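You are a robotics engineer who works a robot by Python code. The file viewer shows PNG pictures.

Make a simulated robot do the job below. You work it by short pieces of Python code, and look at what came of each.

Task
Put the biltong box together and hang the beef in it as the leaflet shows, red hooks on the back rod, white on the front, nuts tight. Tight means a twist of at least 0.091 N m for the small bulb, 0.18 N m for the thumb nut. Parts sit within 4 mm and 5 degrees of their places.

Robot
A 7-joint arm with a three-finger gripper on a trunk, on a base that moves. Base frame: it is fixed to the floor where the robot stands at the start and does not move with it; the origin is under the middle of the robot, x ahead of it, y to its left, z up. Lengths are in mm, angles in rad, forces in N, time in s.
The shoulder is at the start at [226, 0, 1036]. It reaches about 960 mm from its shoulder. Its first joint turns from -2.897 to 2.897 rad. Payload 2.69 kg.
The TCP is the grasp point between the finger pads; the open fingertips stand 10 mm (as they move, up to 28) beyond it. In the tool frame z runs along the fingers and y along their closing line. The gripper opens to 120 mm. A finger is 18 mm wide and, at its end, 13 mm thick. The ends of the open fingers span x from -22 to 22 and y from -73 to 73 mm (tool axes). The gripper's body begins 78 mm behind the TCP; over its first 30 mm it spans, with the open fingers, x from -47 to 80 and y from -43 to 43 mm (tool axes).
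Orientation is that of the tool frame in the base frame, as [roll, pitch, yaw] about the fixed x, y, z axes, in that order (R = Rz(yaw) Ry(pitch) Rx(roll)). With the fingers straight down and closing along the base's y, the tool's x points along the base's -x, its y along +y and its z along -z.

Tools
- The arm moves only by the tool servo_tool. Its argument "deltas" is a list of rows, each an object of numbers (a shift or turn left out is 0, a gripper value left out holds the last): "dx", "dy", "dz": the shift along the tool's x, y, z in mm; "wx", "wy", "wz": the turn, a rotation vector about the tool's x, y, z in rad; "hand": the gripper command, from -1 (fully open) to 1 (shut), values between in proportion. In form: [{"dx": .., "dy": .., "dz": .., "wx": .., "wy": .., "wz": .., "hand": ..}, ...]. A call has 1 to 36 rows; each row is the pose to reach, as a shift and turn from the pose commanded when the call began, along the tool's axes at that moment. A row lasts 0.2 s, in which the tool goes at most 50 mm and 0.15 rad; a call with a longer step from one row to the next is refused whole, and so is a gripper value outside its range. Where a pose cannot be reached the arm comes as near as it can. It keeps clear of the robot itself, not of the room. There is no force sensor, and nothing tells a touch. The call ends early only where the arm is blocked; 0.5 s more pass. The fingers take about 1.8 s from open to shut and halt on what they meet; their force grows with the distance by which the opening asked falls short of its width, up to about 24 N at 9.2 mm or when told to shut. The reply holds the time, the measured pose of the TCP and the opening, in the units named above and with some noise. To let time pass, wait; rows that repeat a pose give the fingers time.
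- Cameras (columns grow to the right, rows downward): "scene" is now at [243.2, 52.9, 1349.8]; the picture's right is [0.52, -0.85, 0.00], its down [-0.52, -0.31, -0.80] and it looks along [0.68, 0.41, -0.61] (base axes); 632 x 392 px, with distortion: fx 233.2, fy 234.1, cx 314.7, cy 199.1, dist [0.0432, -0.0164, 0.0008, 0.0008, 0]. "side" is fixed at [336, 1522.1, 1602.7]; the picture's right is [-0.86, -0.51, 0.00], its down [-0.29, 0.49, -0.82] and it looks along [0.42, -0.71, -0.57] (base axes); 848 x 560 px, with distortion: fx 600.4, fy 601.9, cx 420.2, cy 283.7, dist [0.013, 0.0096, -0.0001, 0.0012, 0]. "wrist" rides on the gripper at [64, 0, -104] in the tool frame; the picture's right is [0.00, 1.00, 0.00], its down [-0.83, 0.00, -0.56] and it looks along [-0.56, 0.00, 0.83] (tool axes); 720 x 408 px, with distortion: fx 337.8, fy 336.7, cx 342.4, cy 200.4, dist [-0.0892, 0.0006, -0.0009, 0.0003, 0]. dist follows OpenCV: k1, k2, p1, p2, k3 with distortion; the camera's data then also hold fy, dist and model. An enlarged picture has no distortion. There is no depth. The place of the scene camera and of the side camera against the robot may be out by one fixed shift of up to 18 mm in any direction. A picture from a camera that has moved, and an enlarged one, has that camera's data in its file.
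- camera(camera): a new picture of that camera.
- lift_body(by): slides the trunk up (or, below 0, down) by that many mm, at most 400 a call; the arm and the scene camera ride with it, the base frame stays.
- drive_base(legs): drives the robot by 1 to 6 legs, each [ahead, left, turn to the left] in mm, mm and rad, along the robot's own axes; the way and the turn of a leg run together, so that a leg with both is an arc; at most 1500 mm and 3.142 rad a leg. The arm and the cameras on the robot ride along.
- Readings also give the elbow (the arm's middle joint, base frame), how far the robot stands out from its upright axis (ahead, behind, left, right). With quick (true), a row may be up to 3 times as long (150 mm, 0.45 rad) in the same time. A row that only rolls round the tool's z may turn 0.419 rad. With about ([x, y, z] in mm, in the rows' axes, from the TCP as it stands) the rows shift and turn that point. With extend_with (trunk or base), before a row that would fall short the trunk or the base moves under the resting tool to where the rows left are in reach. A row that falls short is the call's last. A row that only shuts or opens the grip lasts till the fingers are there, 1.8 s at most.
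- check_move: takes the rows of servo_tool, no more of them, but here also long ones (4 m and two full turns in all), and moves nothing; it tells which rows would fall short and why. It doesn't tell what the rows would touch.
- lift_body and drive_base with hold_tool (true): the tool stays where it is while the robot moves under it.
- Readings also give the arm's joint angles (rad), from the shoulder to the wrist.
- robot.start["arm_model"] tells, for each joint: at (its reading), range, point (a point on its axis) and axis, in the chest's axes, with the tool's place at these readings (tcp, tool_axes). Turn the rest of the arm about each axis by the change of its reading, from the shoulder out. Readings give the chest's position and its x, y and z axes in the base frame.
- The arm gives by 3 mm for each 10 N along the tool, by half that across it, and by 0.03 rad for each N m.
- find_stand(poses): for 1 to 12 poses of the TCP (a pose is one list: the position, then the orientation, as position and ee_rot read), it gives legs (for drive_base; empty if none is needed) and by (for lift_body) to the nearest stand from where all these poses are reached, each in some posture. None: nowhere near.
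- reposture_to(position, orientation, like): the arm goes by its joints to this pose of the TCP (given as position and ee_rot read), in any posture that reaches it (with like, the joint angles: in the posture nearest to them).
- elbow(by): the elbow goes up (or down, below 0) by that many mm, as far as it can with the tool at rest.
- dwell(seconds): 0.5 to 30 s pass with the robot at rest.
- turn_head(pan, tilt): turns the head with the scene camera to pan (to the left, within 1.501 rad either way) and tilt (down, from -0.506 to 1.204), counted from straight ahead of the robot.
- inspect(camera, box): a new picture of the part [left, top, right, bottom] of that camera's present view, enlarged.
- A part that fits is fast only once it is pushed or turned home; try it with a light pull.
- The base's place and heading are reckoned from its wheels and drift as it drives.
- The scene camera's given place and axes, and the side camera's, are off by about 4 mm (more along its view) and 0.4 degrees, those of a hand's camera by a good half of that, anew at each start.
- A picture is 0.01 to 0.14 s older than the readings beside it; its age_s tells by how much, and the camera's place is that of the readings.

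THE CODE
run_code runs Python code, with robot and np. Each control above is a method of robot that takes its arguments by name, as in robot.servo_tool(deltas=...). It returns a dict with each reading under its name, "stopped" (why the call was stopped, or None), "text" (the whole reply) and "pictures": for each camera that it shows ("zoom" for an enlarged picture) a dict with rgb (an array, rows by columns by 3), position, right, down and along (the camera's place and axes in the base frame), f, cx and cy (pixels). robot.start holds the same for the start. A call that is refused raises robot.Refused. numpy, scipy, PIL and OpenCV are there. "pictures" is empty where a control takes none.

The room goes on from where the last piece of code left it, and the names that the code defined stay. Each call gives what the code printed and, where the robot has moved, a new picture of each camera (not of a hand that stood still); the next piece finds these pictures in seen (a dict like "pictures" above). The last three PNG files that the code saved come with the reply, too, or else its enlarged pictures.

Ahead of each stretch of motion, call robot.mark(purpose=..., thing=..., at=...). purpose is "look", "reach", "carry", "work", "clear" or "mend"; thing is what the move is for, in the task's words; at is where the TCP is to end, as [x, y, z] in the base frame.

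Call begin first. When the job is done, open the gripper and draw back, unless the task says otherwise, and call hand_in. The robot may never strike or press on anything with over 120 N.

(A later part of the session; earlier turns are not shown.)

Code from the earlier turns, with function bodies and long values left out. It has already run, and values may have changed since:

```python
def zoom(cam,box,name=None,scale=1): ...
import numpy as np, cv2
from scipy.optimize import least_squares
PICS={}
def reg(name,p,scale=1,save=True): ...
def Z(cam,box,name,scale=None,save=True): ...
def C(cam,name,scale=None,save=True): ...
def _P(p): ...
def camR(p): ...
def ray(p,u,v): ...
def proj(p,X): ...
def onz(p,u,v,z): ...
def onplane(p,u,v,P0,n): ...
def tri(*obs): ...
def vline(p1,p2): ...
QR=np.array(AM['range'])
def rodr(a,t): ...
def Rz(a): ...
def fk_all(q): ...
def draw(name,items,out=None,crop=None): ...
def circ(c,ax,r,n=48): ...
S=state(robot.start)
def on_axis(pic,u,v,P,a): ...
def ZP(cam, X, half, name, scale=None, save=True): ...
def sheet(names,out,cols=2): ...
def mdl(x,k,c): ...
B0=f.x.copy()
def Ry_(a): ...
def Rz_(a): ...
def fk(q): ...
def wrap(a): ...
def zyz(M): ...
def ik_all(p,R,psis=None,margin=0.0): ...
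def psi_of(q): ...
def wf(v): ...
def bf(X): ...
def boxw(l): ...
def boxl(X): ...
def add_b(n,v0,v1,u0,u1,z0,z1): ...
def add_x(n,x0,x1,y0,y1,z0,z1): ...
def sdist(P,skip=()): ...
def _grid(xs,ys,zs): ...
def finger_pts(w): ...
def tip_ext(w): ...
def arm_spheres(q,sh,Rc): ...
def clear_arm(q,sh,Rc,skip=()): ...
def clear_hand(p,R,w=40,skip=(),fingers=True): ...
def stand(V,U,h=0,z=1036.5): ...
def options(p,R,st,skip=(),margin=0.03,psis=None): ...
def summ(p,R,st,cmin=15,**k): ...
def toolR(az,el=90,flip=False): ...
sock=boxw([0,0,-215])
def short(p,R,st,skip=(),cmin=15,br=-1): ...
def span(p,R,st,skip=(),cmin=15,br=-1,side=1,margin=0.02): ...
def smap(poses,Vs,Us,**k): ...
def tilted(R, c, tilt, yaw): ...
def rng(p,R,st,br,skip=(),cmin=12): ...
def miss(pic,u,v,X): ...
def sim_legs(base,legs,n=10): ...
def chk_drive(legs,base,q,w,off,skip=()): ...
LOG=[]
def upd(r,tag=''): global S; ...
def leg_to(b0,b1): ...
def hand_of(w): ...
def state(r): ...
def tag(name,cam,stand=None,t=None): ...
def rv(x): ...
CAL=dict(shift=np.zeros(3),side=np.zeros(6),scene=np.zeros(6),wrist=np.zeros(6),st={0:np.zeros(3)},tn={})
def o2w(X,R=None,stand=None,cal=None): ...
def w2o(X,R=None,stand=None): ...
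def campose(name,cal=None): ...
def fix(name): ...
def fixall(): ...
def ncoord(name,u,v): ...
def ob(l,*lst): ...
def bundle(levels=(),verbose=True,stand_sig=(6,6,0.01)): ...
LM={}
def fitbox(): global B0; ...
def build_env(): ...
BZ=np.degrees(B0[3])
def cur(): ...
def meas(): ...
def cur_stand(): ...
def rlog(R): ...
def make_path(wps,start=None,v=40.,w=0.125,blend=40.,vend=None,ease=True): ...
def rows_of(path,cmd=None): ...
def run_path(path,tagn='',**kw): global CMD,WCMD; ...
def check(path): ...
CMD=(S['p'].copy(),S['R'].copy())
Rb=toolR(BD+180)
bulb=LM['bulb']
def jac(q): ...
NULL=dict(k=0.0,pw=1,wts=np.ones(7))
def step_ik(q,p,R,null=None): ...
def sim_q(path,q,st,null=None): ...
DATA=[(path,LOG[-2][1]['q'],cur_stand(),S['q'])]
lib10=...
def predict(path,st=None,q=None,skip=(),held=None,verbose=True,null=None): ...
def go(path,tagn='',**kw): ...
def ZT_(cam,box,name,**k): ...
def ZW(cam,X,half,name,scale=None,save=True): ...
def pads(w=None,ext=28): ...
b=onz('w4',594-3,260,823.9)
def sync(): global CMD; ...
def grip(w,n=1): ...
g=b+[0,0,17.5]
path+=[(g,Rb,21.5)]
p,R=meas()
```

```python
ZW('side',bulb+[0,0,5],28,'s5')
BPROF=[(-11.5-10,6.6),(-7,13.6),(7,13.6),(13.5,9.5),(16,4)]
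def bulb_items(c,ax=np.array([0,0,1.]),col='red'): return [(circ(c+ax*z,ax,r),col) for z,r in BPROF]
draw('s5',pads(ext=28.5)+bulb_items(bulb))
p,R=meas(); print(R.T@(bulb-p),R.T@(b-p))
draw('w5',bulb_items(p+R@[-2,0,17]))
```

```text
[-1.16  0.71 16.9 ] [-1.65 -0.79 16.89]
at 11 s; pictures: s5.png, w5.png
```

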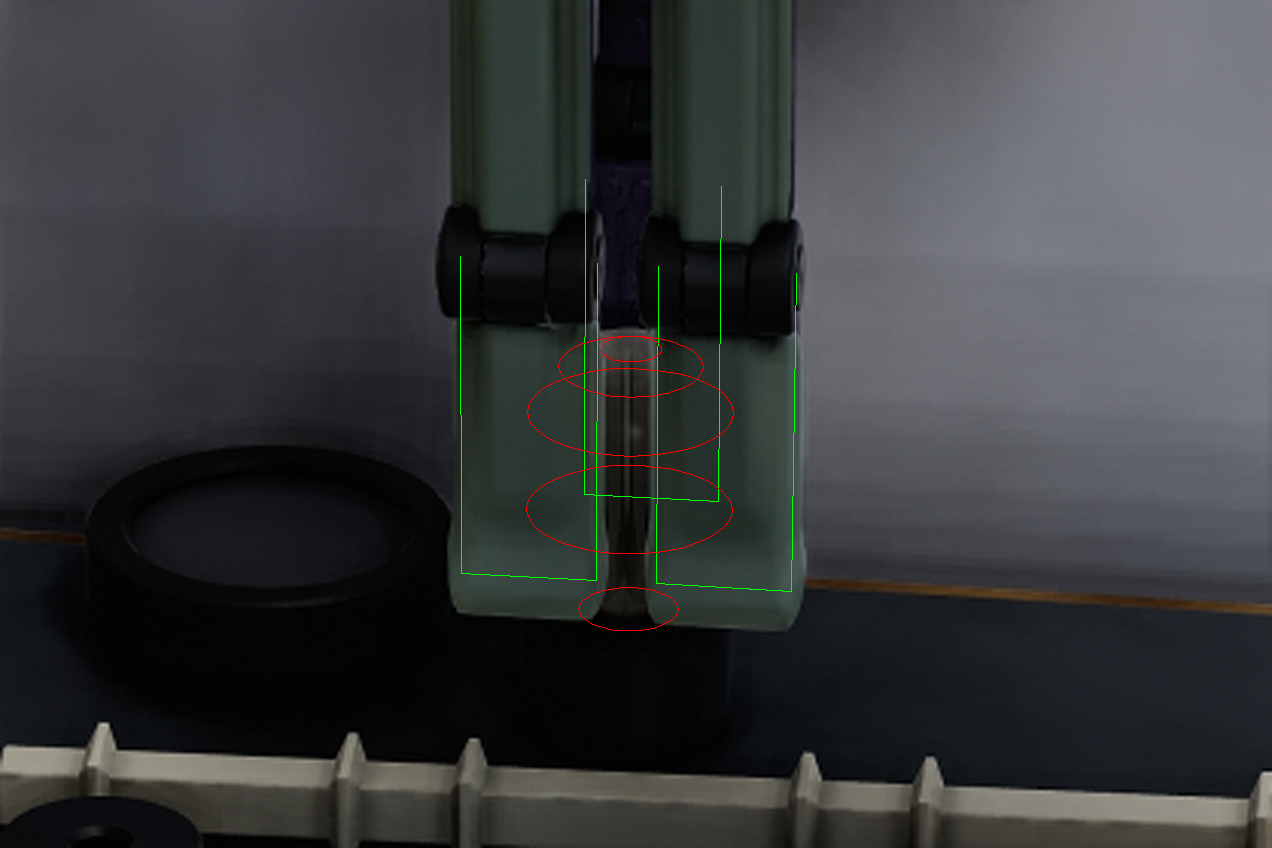

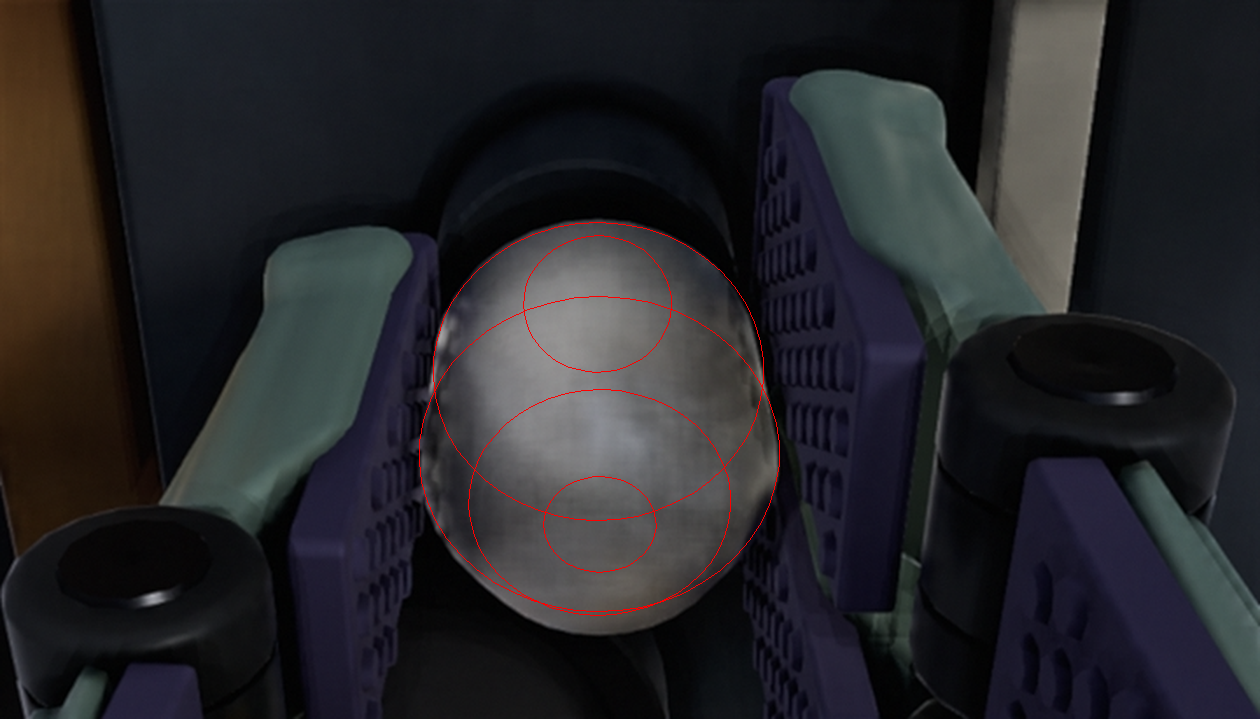

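```python
p,R=cur(); g2=p+R@[-1.9,0,0]
path=[(p,R,31),(g2,R,31),(g2,R,31),(g2,R,21.5)]
go(path,'centre')
robot.mark(purpose='carry',thing='small bulb',at=w2o(LM['sock']+[0,0,50]).tolist())
ZT_('wrist',[230,90,470,226],'w5'); p,R=meas(); draw('w5',bulb_items(p+R@[0,0,17]))
```

```text
centre t=12.1 stop=None p=[1159.8   68.3  841.8] w=26.6 q=[-0.14  1.64  1.56  1.18 -1.64 -1.61 -1.04] psi=88 base=[309.3, 13.0, 0.395] chestz=1036
    joints allow a turn about the tool's z of [4.014, -1.92]
   err [-0.66  0.89  0.4 ] [2.39 0.99 4.11]
at 12 s; pictures: scene, wrist, side, w5.png
```

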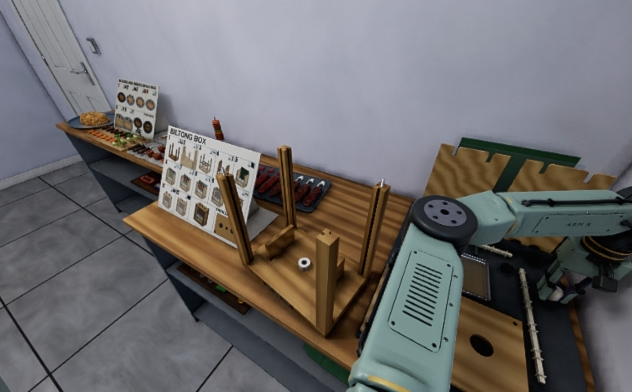

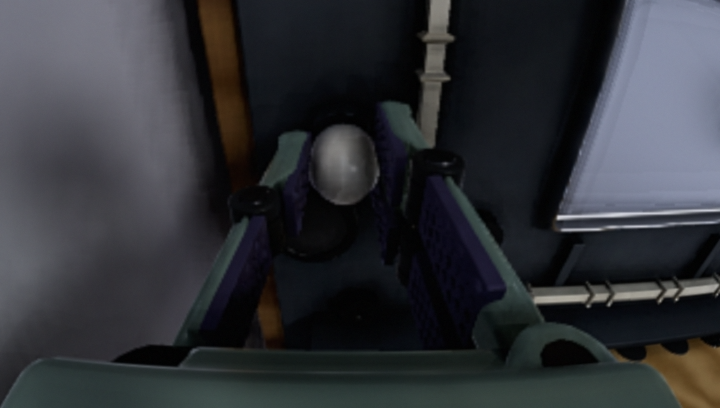

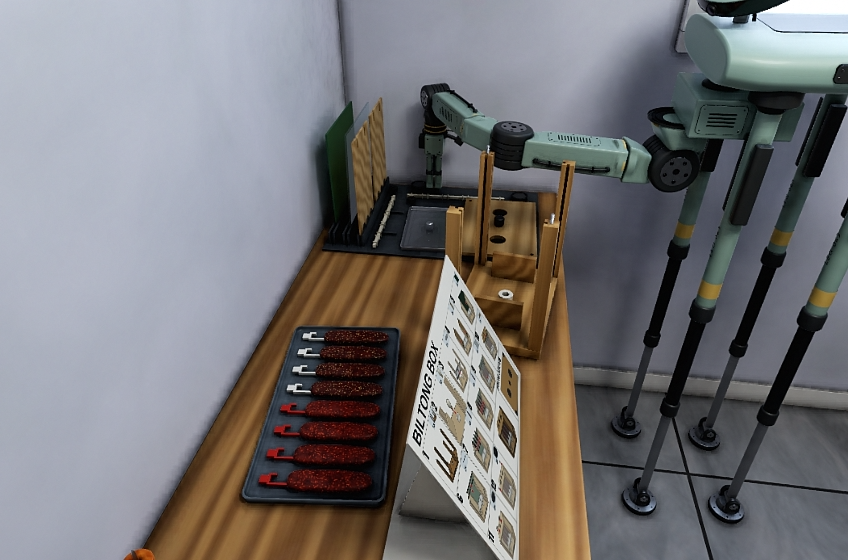

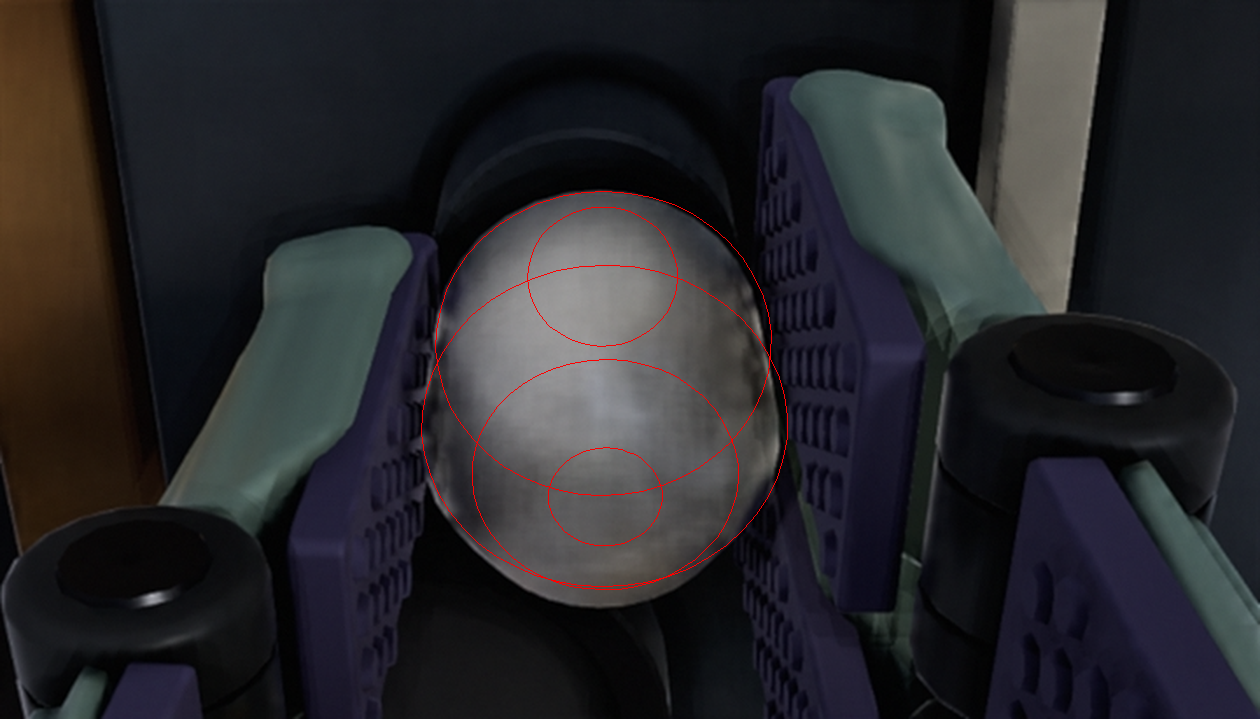

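```python
for k,pw in [(0,1),(0.03,1),(0.1,3),(0.15,3),(0.2,5),(0.3,7)]:
    print(k,pw,[round(float(np.degrees(psi_of(sim_q(pa,q0,st,dict(k=k,pw=pw,wts=np.ones(7)))[-1][0])-psi_of(q1))),1) for pa,q0,st,q1 in DATA])
for t,s in LOG:
    E,W,p,R,_,_=fk(s['q']); print(t,s['Rc']@p+s['sh']-s['p'],rlog(s['Rc']@R@s['R'].T)*1000)
NULL.update(k=0.15,pw=5)
sock=LM['sock']; BTIP=17+38  # bulb's foot below the TCP
held=np.array([[0,0,BTIP],[7,0,BTIP],[-7,0,BTIP],[0,7,BTIP],[0,-7,BTIP]])
p,R=cur()
def yawR(az): return toolR(az)
for zc in (1000,1040):
  for az in (BZ+180+20,BZ+180+90):
    path=make_path([(p+[0,0,50],R),(wf([1020,-250,1010]),None),(boxw([10,-137,zc-B0[2]]),yawR(BZ+180+ (az-BZ-180)*0.5)),(boxw([0,0,zc-B0[2]-10]),yawR(az)),(sock+[0,0,BTIP+15],None)],blend=50)
    print(zc,az); predict(path,held=held); predict(path,held=held,null=dict(k=0,pw=1,wts=np.ones(7)))
```

```text
0 1 [-5.0, -1.3, 0.8, -0.0]
0.03 1 [-2.8, 5.1, 4.6, 3.1]
0.1 3 [0.1, 3.5, 3.7, 2.5]
0.15 3 [1.7, 5.0, 4.9, 3.6]
0.2 5 [1.8, -1.0, 1.0, 0.4]
0.3 7 [1.7, -4.3, -0.9, -1.0]
Traceback (most recent call last):
  File "code41", line 5, in <module>
    E,W,p,R,_,_=fk(s['q']); print(t,s['Rc']@p+s['sh']-s['p'],rlog(s['Rc']@R@s['R'].T)*1000)
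                                              ~^^^^^^
KeyError: 'sh'
at 12 s; pictures: none, as the robot has not moved
```

```python
for t,s in LOG[1:]:
    E,W,p,R,_,_=fk(s['q']); print(t,s['Rc']@p+s['sh']-s['p'],rlog(s['Rc']@R@s['R'].T)*1000)
NULL.update(k=0.17,pw=5)
sock=LM['sock']; BTIP=17+38  # bulb's foot below the TCP
held=np.array([[0,0,BTIP],[7,0,BTIP],[-7,0,BTIP],[0,7,BTIP],[0,-7,BTIP]])
p,R=cur()
for zc in (1000,1040):
  for az in (BZ+180+20,BZ+180+90):
    path=make_path([(p+[0,0,50],R),(wf([1020,-250,1010]),None),(boxw([10,-137,zc-B0[2]]),toolR(BZ+180+ (az-BZ-180)*0.5)),(boxw([0,0,zc-B0[2]-10]),toolR(az)),(sock+[0,0,BTIP+15],None)],blend=50)
    print(zc,az); predict(path,held=held); predict(path,held=held,null=dict(k=0,pw=1,wts=np.ones(7)))
```

```text
drive [0.7  0.81 0.29] [-0.66 -0.59 -2.32]
reach [-0.9   0.56  0.63] [ 0.03 -0.2  -3.47]
reach [-1.53 -0.77 -2.01] [ 0.82  2.61 -1.31]
grip [ 1.17 -1.11 -0.25] [-1.23  0.55  0.04]
centre [ 0.37 -2.37 -0.5 ] [-0.54  0.04 -0.99]
1000 213.32421773225116
  rows 22 arm -27 upper/postFR @6 | hand -1 hand/postBR @13 | held 31 bench @0 | lim 0.13 j6 @15  psi [88, 88, 88, 90, 93, 95, 93, 90] 90 q [-1.69  1.68  1.39  1.99 -1.74 -1.69 -0.52]
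  rows 22 arm -29 upper/postFR @6 | hand -1 hand/postBR @13 | held 31 bench @0 | lim 0.00 j6 @17  psi [88, 88, 89, 92, 98, 104, 106, 106] 106 q [-1.64  1.46  1.25  1.99 -1.6  -1.91 -0.54]
1000 283.32421773225116
  rows 25 arm -27 upper/postFR @6 | hand -6 hand/postBR @12 | held 31 bench @0 | lim 0.19 j6 @14  psi [88, 88, 88, 90, 89, 86, 85] 85 q [-1.7   1.75  1.44  1.99 -1.79 -1.62 -1.72]
  rows 25 arm -28 upper/postFR @6 | hand -6 hand/postBR @12 | held 31 bench @0 | lim 0.11 j6 @15  psi [88, 88, 89, 93, 96, 95, 95] 95 q [-1.68  1.61  1.35  1.99 -1.7  -1.75 -1.75]
1040 213.32421773225116
  rows 23 arm -26 upper/postFR @5 | hand 9 hand/postBR @12 | held 31 bench @0 | lim 0.07 j6 @15  psi [88, 88, 88, 90, 93, 96, 93, 91] 90 q [-1.69  1.68  1.4   1.99 -1.75 -1.68 -0.51]
  rows 23 arm -28 upper/postFR @6 | hand 9 hand/postBR @12 | held 31 bench @0 | lim 0.00 j6 @17  psi [88, 88, 89, 92, 98, 101, 102, 103] 103 q [-1.65  1.5   1.28  1.99 -1.63 -1.87 -0.54]
1040 283.32421773225116
  rows 26 arm -26 upper/postFR @5 | hand 7 hand/postBR @12 | held 31 bench @0 | lim 0.13 j6 @14  psi [88, 88, 88, 90, 89, 86, 86] 85 q [-1.7   1.75  1.44  1.99 -1.79 -1.62 -1.72]
  rows 26 arm -27 upper/postFR @6 | hand 7 hand/postBR @12 | held 31 bench @0 | lim 0.05 j6 @15  psi [88, 88, 89, 94, 97, 96, 95] 95 q [-1.68  1.6   1.35  1.99 -1.7  -1.76 -1.75]
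at 12 s; pictures: none, as the robot has not moved
```

```python
def q_elbow(q,by):
    E,W,p,R,_,_=fk(q); psi=psi_of(q); best=q; z0=E[2]
    for d in np.radians(np.arange(1,120,1.0))*(-np.sign(psi) if by>0 else np.sign(psi)):
        c=[x for x in ik_all(p,R,[psi+d],0.0) if np.abs(x[1]-best).max()<0.3]
        if not c: break
        best=c[0][1]
        if abs(fk(best)[0][2]-z0)>=abs(by): break
    return best
p,R=cur()
for by in (0,100,200):
  qe=q_elbow(S['q'],by) if by else S['q']; print('elbow',by,qe,np.degrees(psi_of(qe)),fk(qe)[0][2]-fk(S['q'])[0][2])
  for zc in (1070,1110):
    az=BZ+180+150
    path=make_path([(p+[0,0,60],R),(wf([1060,-330,zc]),None),(boxw([0,-137,zc-B0[2]]),toolR(BZ+180+75)),(boxw([0,0,zc-B0[2]-10]),toolR(az)),(sock+[0,0,BTIP+15],None)],blend=60)
    predict(path,held=held,q=qe)
```

```text
elbow 0 [-0.14  1.64  1.56  1.18 -1.64 -1.61 -1.04] 87.99028828007738 0.0
  rows 33 arm -3 upper/postFR @8 | hand 29 finger/postBR @15 | held 31 bench @0 | lim 0.11 j6 @7  psi [88, 88, 87, 89, 84, 80, 79] 80 q [-1.71  1.83  1.49  1.99 -1.84 -1.53 -2.75]
  rows 35 arm 12 upper/postFR @9 | hand 30 hand/wallR @0 | held 31 bench @0 | lim 0.05 j6 @8  psi [88, 88, 87, 89, 86, 81, 80] 80 q [-1.71  1.83  1.49  1.99 -1.84 -1.54 -2.75]
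elbow 100 [-0.05  1.99  2.13  1.18 -2.19 -1.27 -0.92] 50.99028828007738 101.2450944419539
  rows 33 arm 27 wrist/wallR @0 | hand 29 finger/postBR @15 | held 31 bench @0 | lim 0.03 j2 @7  psi [54, 67, 76, 85, 83, 80, 79] 79 q [-1.71  1.84  1.49  1.99 -1.84 -1.53 -2.75]
  rows 35 arm 27 wrist/wallR @0 | hand 30 hand/wallR @0 | held 31 bench @0 | lim 0.00 j2 @8  psi [54, 68, 76, 85, 85, 81, 80] 80 q [-1.71  1.83  1.49  1.99 -1.84 -1.54 -2.75]
elbow 200 [ 0.13  2.15  2.55  1.18 -2.59 -1.12 -0.75] 27.990288280077404 144.43815682002887
  rows 33 arm 27 wrist/wallR @0 | hand 29 finger/postBR @15 | held 31 bench @0 | lim 0.00 j2 @7  psi [34, 63, 74, 85, 83, 80, 79] 79 q [-1.71  1.84  1.49  1.99 -1.84 -1.53 -2.75]
  rows 35 arm 27 wrist/wallR @0 | hand 30 hand/wallR @0 | held 31 bench @0 | lim 0.00 j2 @8  psi [34, 63, 75, 85, 85, 81, 80] 80 q [-1.71  1.83  1.49  1.99 -1.84 -1.54 -2.75]
at 12 s; pictures: none, as the robot has not moved
```

```python
r=robot.elbow(by=85); upd(r,'elbow')
p,R=cur(); zc=1075; az=BZ+180+155
path=make_path([(p+[0,0,60],R),(wf([1060,-330,zc]),None),(boxw([0,-137,zc-B0[2]]),toolR(BZ+180+75)),(boxw([0,0,zc-B0[2]-10]),toolR(az)),(sock+[0,0,BTIP+14],None)],blend=60,v=45,w=0.145)
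predict(path,held=held); a1=predict.res['arm']; predict(path,held=held,null=dict(k=0,pw=1,wts=np.ones(7)))
if min(a1,predict.res['arm'])>15: go(path,'carry')
```

```text
elbow t=13.3 stop=None p=[1159.8   68.3  841.7] w=26.6 q=[-0.09  1.92  2.    1.18 -2.06 -1.34 -0.96] psi=59 base=[309.3, 13.0, 0.395] chestz=1038
  rows 30 arm 27 wrist/wallR @0 | hand 28 finger/postBR @14 | held 31 base @29 | lim 0.05 j2 @6  psi [62, 71, 79, 86, 81, 78] 78 q [-1.71  1.85  1.51  2.   -1.85 -1.51 -2.84]
  rows 30 arm 27 wrist/wallR @0 | hand 28 finger/postBR @14 | held 31 base @29 | lim 0.00 j2 @18  psi [59, 65, 70, 74, 70, 68] 67 q [-1.71  2.01  1.61  2.   -1.96 -1.36 -2.78]
carry t=19.9 stop=None p=[733.  489.3 894.1] w=26.6 q=[-1.71  1.77  1.45  2.   -1.8  -1.6  -2.86] psi=84 base=[309.3, 13.0, 0.395] chestz=1035
    joints allow a turn about the tool's z of [5.76, -0.175]
   err [-1.36 -0.03  2.52] [ 6.86  0.63 -1.5 ]
at 20 s; pictures: scene, wrist, side
```

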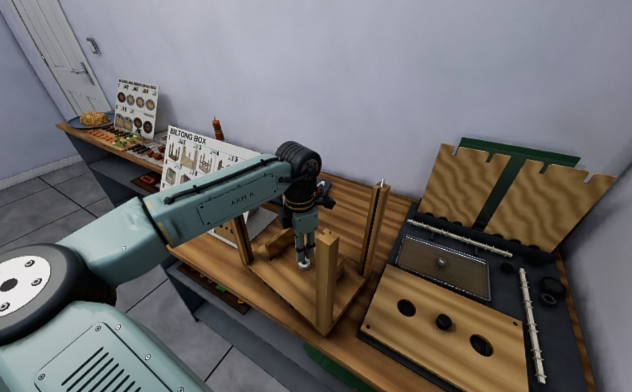

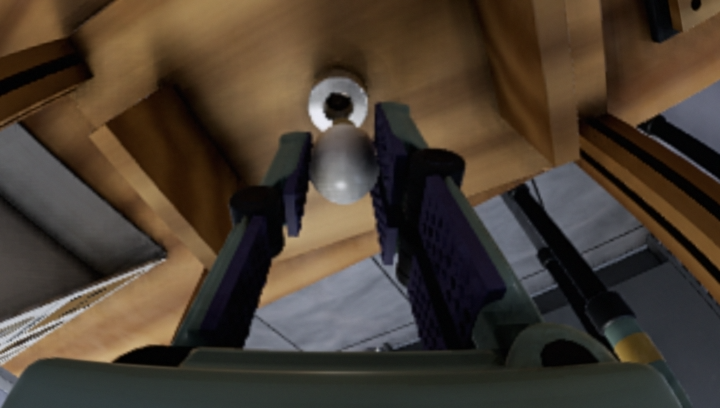

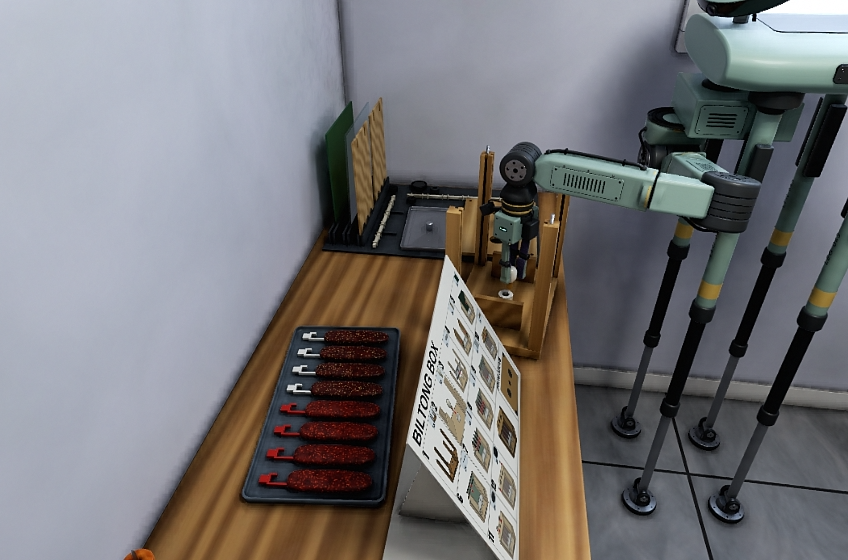

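```python
p,R=meas(); c=p+R@[0,0,17]; 
def mk(): return [(circ(p+R@[0,0,BTIP],R[:,2],6.6),'cyan'),(circ(sock,[0,0,1],7.5),'red'),(circ(sock,[0,0,1],16),'red')]
ZW('side',sock+[0,0,20],30,'s6'); draw('s6',mk())
ZW('scene',sock+[0,0,20],22,'c6'); draw('c6',mk())
ZW('wrist',sock+[0,0,10],70,'w6'); draw('w6',mk())
```

```text
at 20 s; pictures: s6.png, c6.png, w6.png
```

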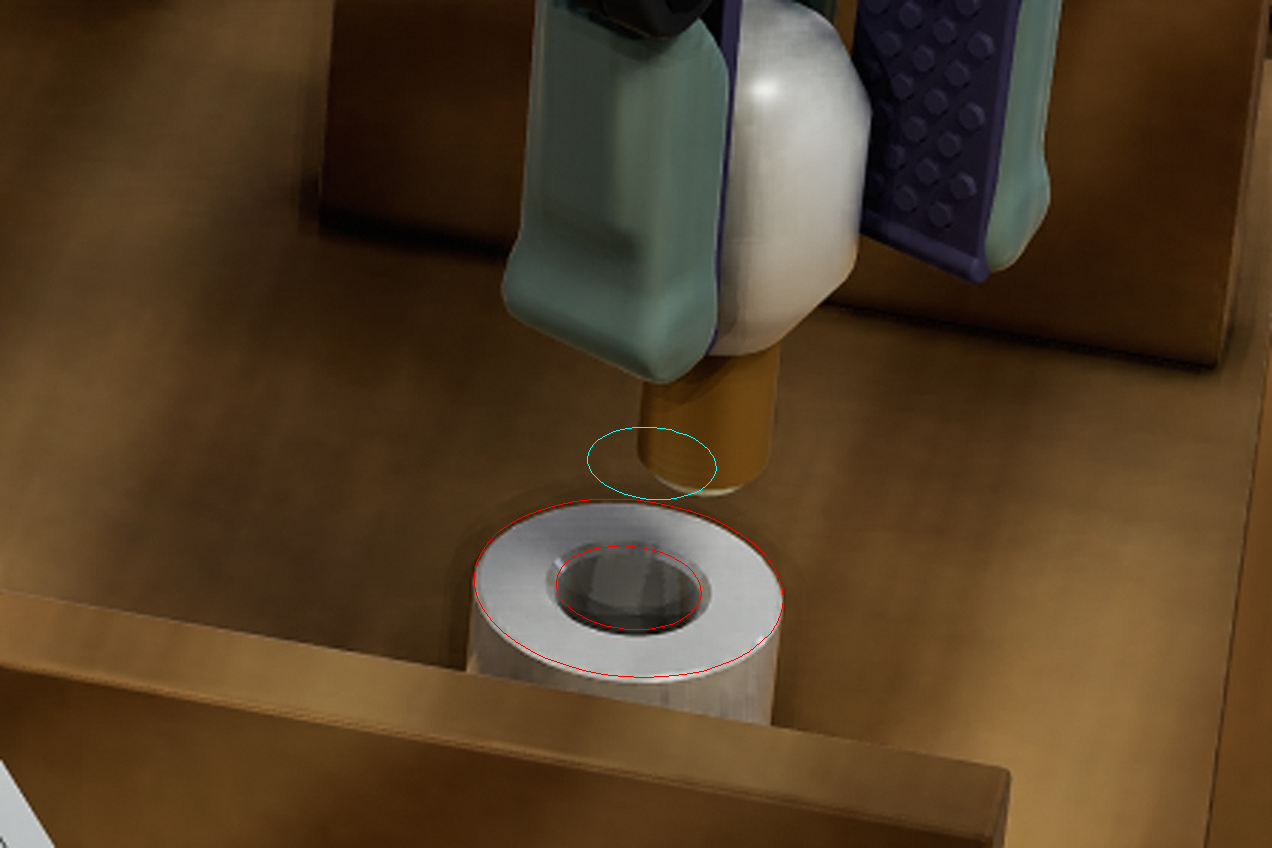

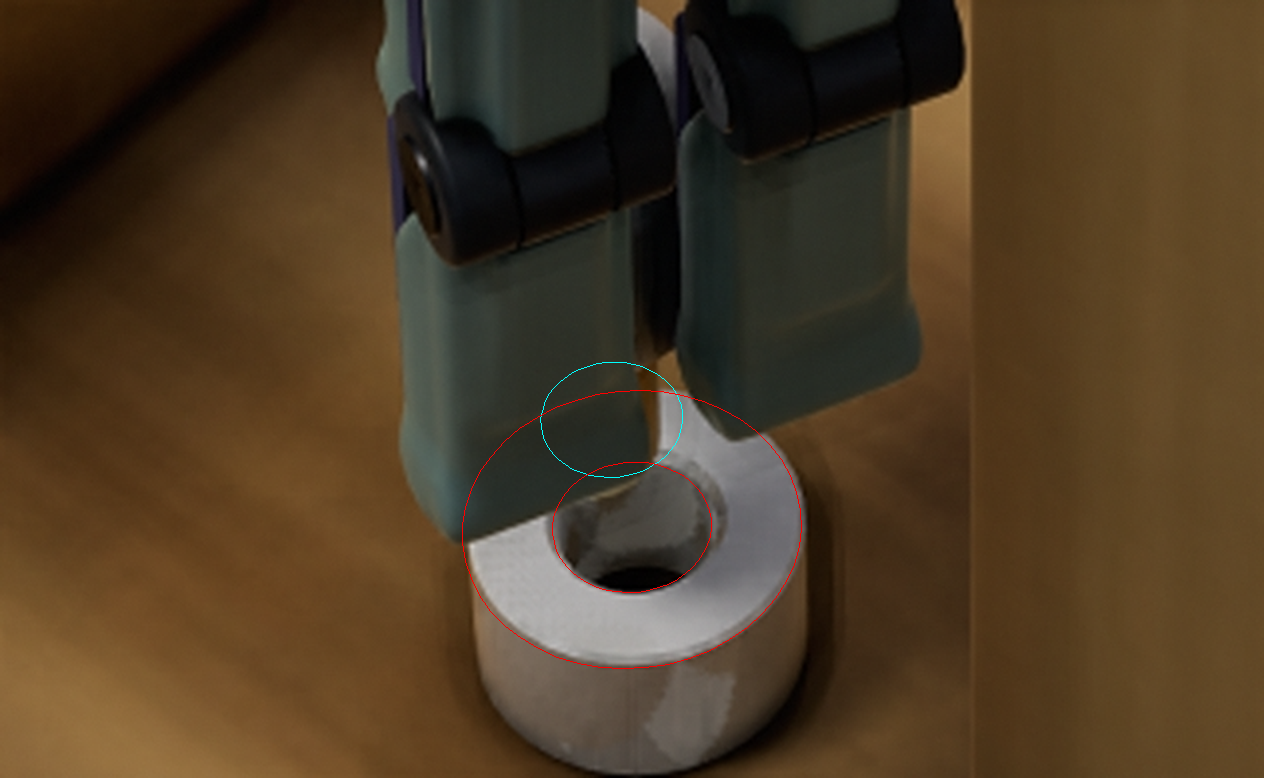

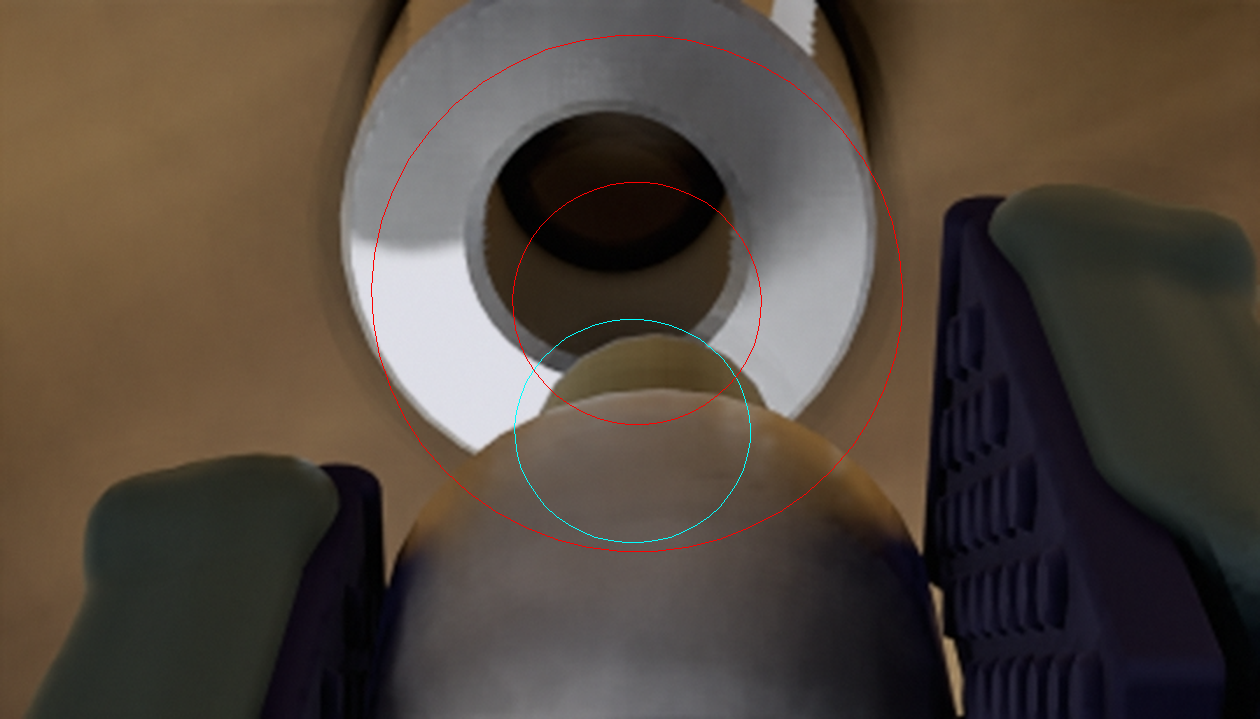

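```python
lib11=r'''
_a=np.radians(33.85)
WC_R0=np.array([[0,1,0],[-np.cos(_a),0,-np.sin(_a)],[-np.sin(_a),0,np.cos(_a)]]).T; WC_P0=np.array([64.,0,-104])
WCAL=np.zeros(6)
def wcam(m=None):
    m=WCAL if m is None else m; return WC_P0+WC_R0@m[:3],WC_R0@rv(m[3:])
def toolpic(name,pose=None):
    """copy of a wrist picture posed in the tool frame, or at a given hand pose"""
    q=dict(PICS[name]); o,R=wcam()
    if pose is not None: o,R=pose[0]+pose[1]@o,pose[1]@R
    q['position']=o; q['right'],q['down'],q['along']=R.T; PICS[name+'t']=q; return name+'t'
def locate(tool_obs=(),world_obs=(),sp=5.,sr=0.003,prior=None,verbose=True):
    """tool_obs: (tool point, pic, u, v) in side/scene; world_obs: (world point, wrist pic, u, v); v or u may be None"""
    p0,R0=prior or meas()
    def res(x):
        p=p0+x[:3]; R=rv(x[3:])@R0; r=[x[:3]/sp,x[3:]/sr]
        for X,n,u,v in tool_obs:
            uv=proj(n,p+R@np.array(X,float))[0]; r.append([(a-b)/2 for a,b in zip(uv,(u,v)) if b is not None])
        for X,n,u,v in world_obs:
            uv=proj(toolpic(n,(p,R)),X)[0]; r.append([(a-b)/3 for a,b in zip(uv,(u,v)) if b is not None])
        return np.concatenate(r)
    f=least_squares(res,np.zeros(6),x_scale=[1,1,1,.003,.003,.003])
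    if verbose: print('  hand off reading by',f.x[:3],f.x[3:]*1000,'res',f.fun[6:])
    return p0+f.x[:3],rv(f.x[3:])@R0
'''
open('lib11.py','w').write(lib11); exec(lib11)
for n in ('w2','w4','w5','w6'):
    pass
for t,s in LOG[1:]: pass
WCAL=CAL['wrist'].copy()
# fingers in the wrist camera, tool frame
for n,w,pts in (('w4',50.1,[((22,25,28.5),(931,189)),((9,-25,28.5),(282,342))]),('w5',26.6,[((22,13.3,28.5),(766,78)),((9,-13.3,28.5),(436,235))]),('w6',26.6,[((22,13.3,28.5),(947,197)),((9,-13.3,28.5),(380,465))])):
    for X,uv in pts: print(n,proj(toolpic(n),X)[0],uv)
print('stem',proj('w6t',[[6.6,0,BTIP],[0,0,BTIP]]))
hp=locate([((0,0,BTIP),'s6',704,458)],[(sock,'w6',607,237)])
print('foot - socket',hp[0]+hp[1]@[0,0,BTIP]-sock, proj('c6',hp[0]+hp[1]@[0,0,BTIP]))
```

```text
w4 [918.27 182.96] (931, 189)
w4 [286.63 338.28] (282, 342)
w5 [767.36  74.33] (766, 78)
w5 [429.64 231.84] (436, 235)
w6 [950.41 190.69] (947, 197)
w6 [367.41 462.6 ] (380, 465)
stem [[651.67 316.83]
 [651.05 431.17]]
  hand off reading by [-4.54 -2.2   0.87] [ 0.47 -0.76  0.09] res [-1.46  0.27 -0.82 -0.93]
foot - socket [-5.89 -1.82 17.39] [[584.86 452.23]]
at 20 s; pictures: none, as the robot has not moved
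```

```python
WCAL[0]-=0.2
def nudge(d,rot=None,w=None,v=15,about=None,tagn='nudge',extra=None):
    p,R=cur(); R2=R if rot is None else rv(rot)@R; p2=p+np.array(d,float)
    if about is not None: p2=p2+R@about-R2@about
    path=make_path([(p2,R2,w)],v=v); 
    if extra: path+=extra(p2,R2)
    return go(path,tagn)
nudge([5.6,1.8,-13.5])
ZW('side',sock+[0,0,10],22,'s6',scale=1.0,save=False); ZW('wrist',sock+[0,0,5],60,'w6',scale=1.2,save=False); sheet(['s6','w6'],'t1',cols=1)
```

```text
nudge t=20.7 stop=None p=[739.7 489.3 882.2] w=26.6 q=[-1.69  1.76  1.47  2.   -1.77 -1.58 -2.86] psi=84 base=[309.3, 13.0, 0.395] chestz=1035
    joints allow a turn about the tool's z of [5.76, -0.175]
   err [-0.25 -1.84  4.12] [ 7.06  1.61 -1.5 ]
t1 tile 864 565
at 21 s; pictures: scene, wrist, side, t1.png
```

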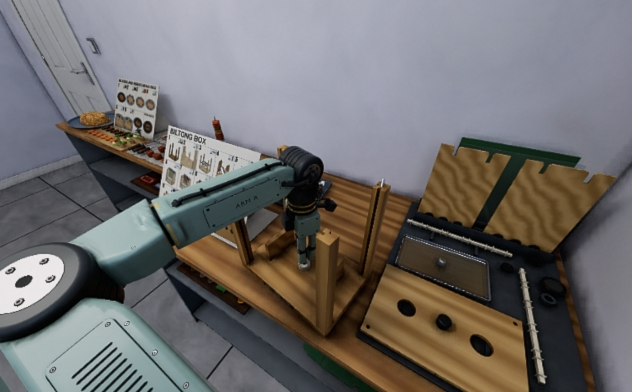

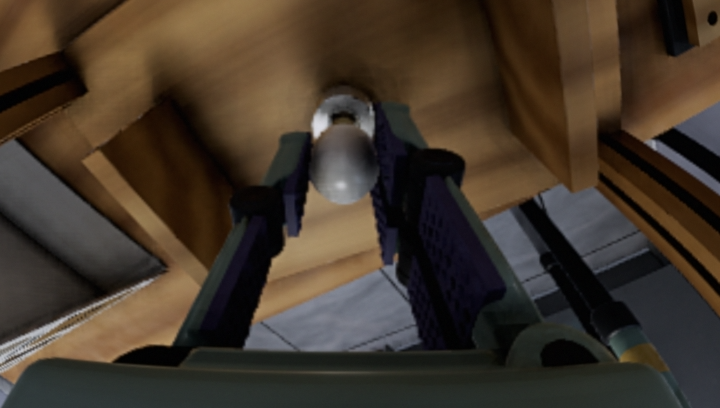

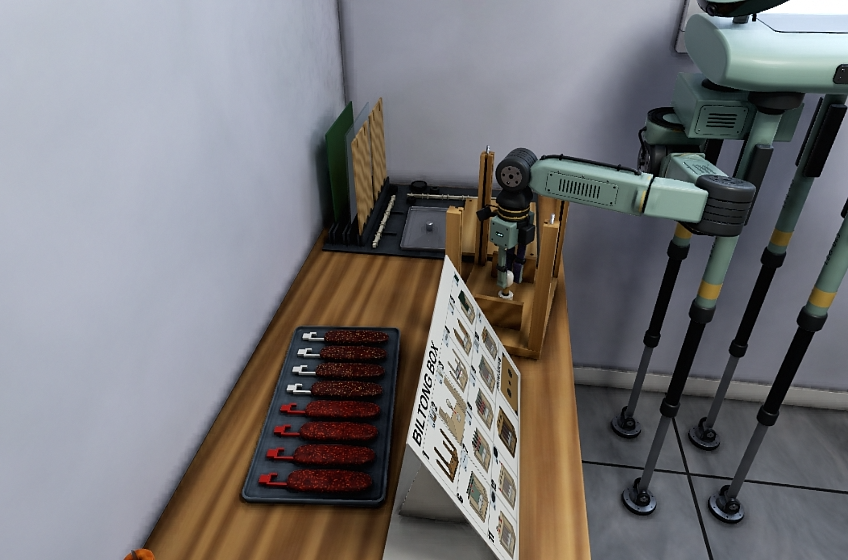

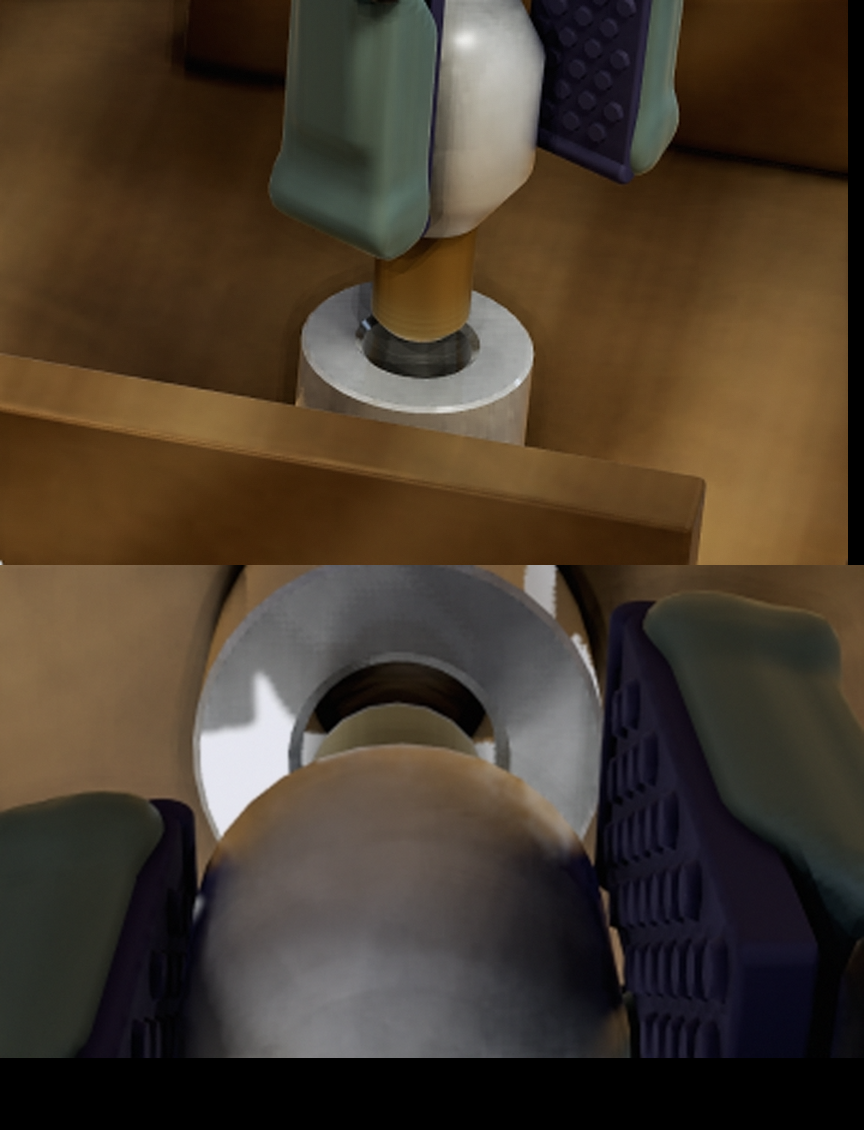

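```python
robot.mark(purpose='work',thing='small bulb',at=w2o(sock+[0,0,40]).tolist())
z_hover=S['p'][2]
nudge([0,0,-12.5],v=8)
def bulbview():
    ZW('side',sock+[0,0,10],22,'s6',scale=1.0,save=False); ZW('wrist',sock+[0,0,5],60,'w6',scale=1.18,save=False); sheet(['s6','w6'],'t1',cols=1)
bulbview(); print(S['p'][2]-z_hover)
```

```text
nudge t=21.5 stop=None p=[737.9 489.1 869.9] w=26.6 q=[-1.69  1.74  1.49  2.   -1.75 -1.57 -2.87] psi=84 base=[309.3, 13.0, 0.395] chestz=1035
    joints allow a turn about the tool's z of [5.76, -0.175]
   err [-2.05 -2.04  4.32] [ 6.86  0.63 -1.5 ]
t1 tile 850 565
-12.300000000000068
at 22 s; pictures: scene, wrist, side, t1.png
```

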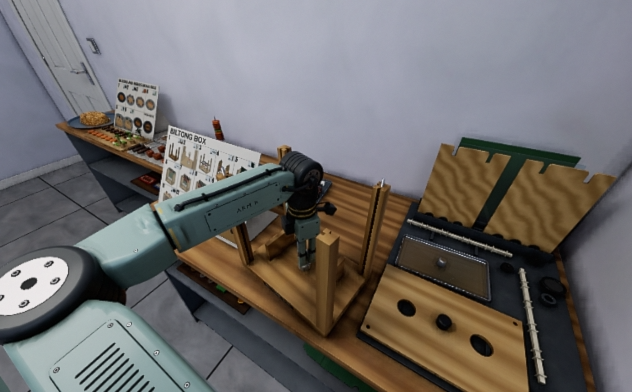

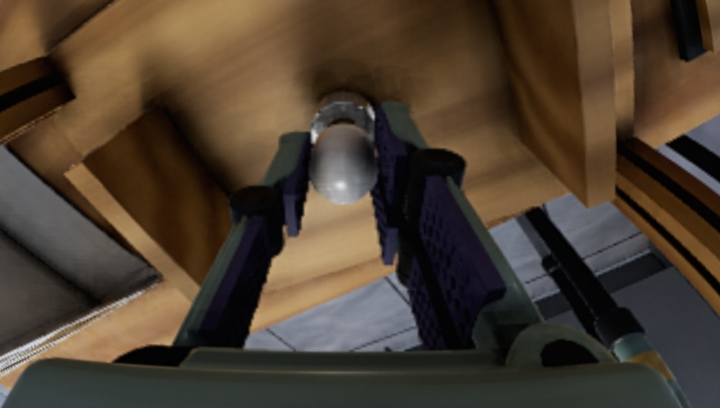

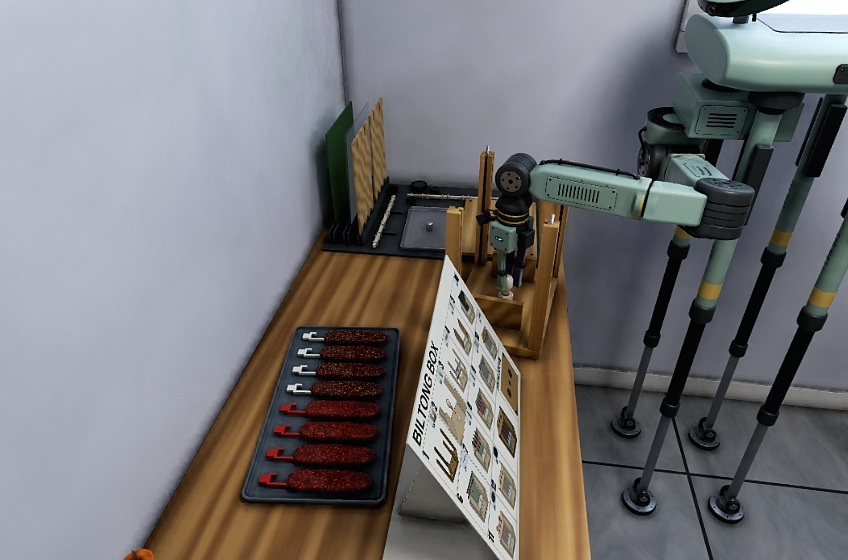

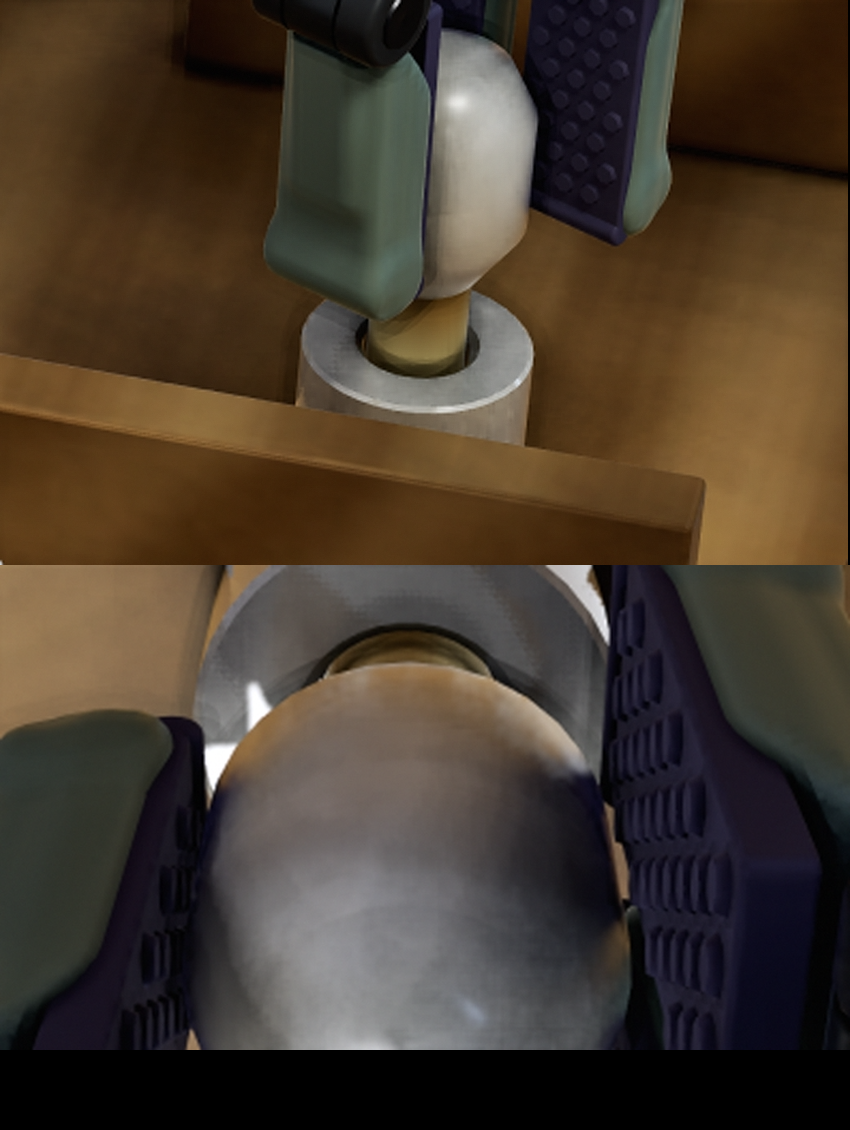

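```python
print('px per mm',proj('s6',[sock+[0,0,20]])-proj('s6',[sock+[0,0,19]]))
def track(a,b,box,search=60):
    A=cv2.cvtColor(a,cv2.COLOR_RGB2GRAY).astype(np.float32); B=cv2.cvtColor(b,cv2.COLOR_RGB2GRAY).astype(np.float32)
    l,t,r_,b_=box; T=A[t:b_,l:r_]; l0,t0=max(l-search,0),max(t-search,0); W=B[t0:b_+search,l0:r_+search]
    m=cv2.matchTemplate(W,T,cv2.TM_CCOEFF_NORMED); y,x=np.unravel_index(m.argmax(),m.shape)
    def sub(a,b,c): return 0.5*(a-c)/(a-2*b+c)
    dx=sub(*m[y,x-1:x+2]) if 0<x<m.shape[1]-1 else 0; dy=sub(*m[y-1:y+2,x]) if 0<y<m.shape[0]-1 else 0
    return np.array([l0+x+dx-l,t0+y+dy-t]),float(m.max())
prev=PICS['s6']['rgb'].copy()
nudge([0,0,-5],v=5)
bulbview(); print(S['p'][2]-z_hover,'finger',track(prev,PICS['s6']['rgb'],(255,180,400,300)),'bulb',track(prev,PICS['s6']['rgb'],(440,20,530,140)))
```

```text
px per mm [[ 0.56 -5.97]]
nudge t=22.6 stop=None p=[738.5 488.9 867.5] w=26.1 q=[-1.7   1.74  1.5   2.01 -1.74 -1.56 -2.88] psi=84 base=[309.3, 13.0, 0.395] chestz=1035
    joints allow a turn about the tool's z of [5.76, -0.175]
   err [-1.45 -2.24  6.92] [ 9.99 -4.05  6.52]
   !! time_s: 22.6
position: [738.5, 488.9, 867.5]
ee_rot: [-3.131, -0.002, -0.195]
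grip_width: 26.1
joint angles: [-1.695, 1.735, 1.496, 2.011, -1.742, -1.564, -2.878]
elbow: [380.7, 433.1, 1094.4]
joints allow a turn about the tool's z of: [5.76, -0.175]
trunk travel left (down, up): [-613.0, 0.0]
robot
t1 tile 850 565
-14.700000000000045 finger (array([ 0.88, 21.37]), 0.9823952913284302) bulb (array([1.87, 8.15]), 0.9948234558105469)
at 23 s; pictures: scene, wrist, side, t1.png
```

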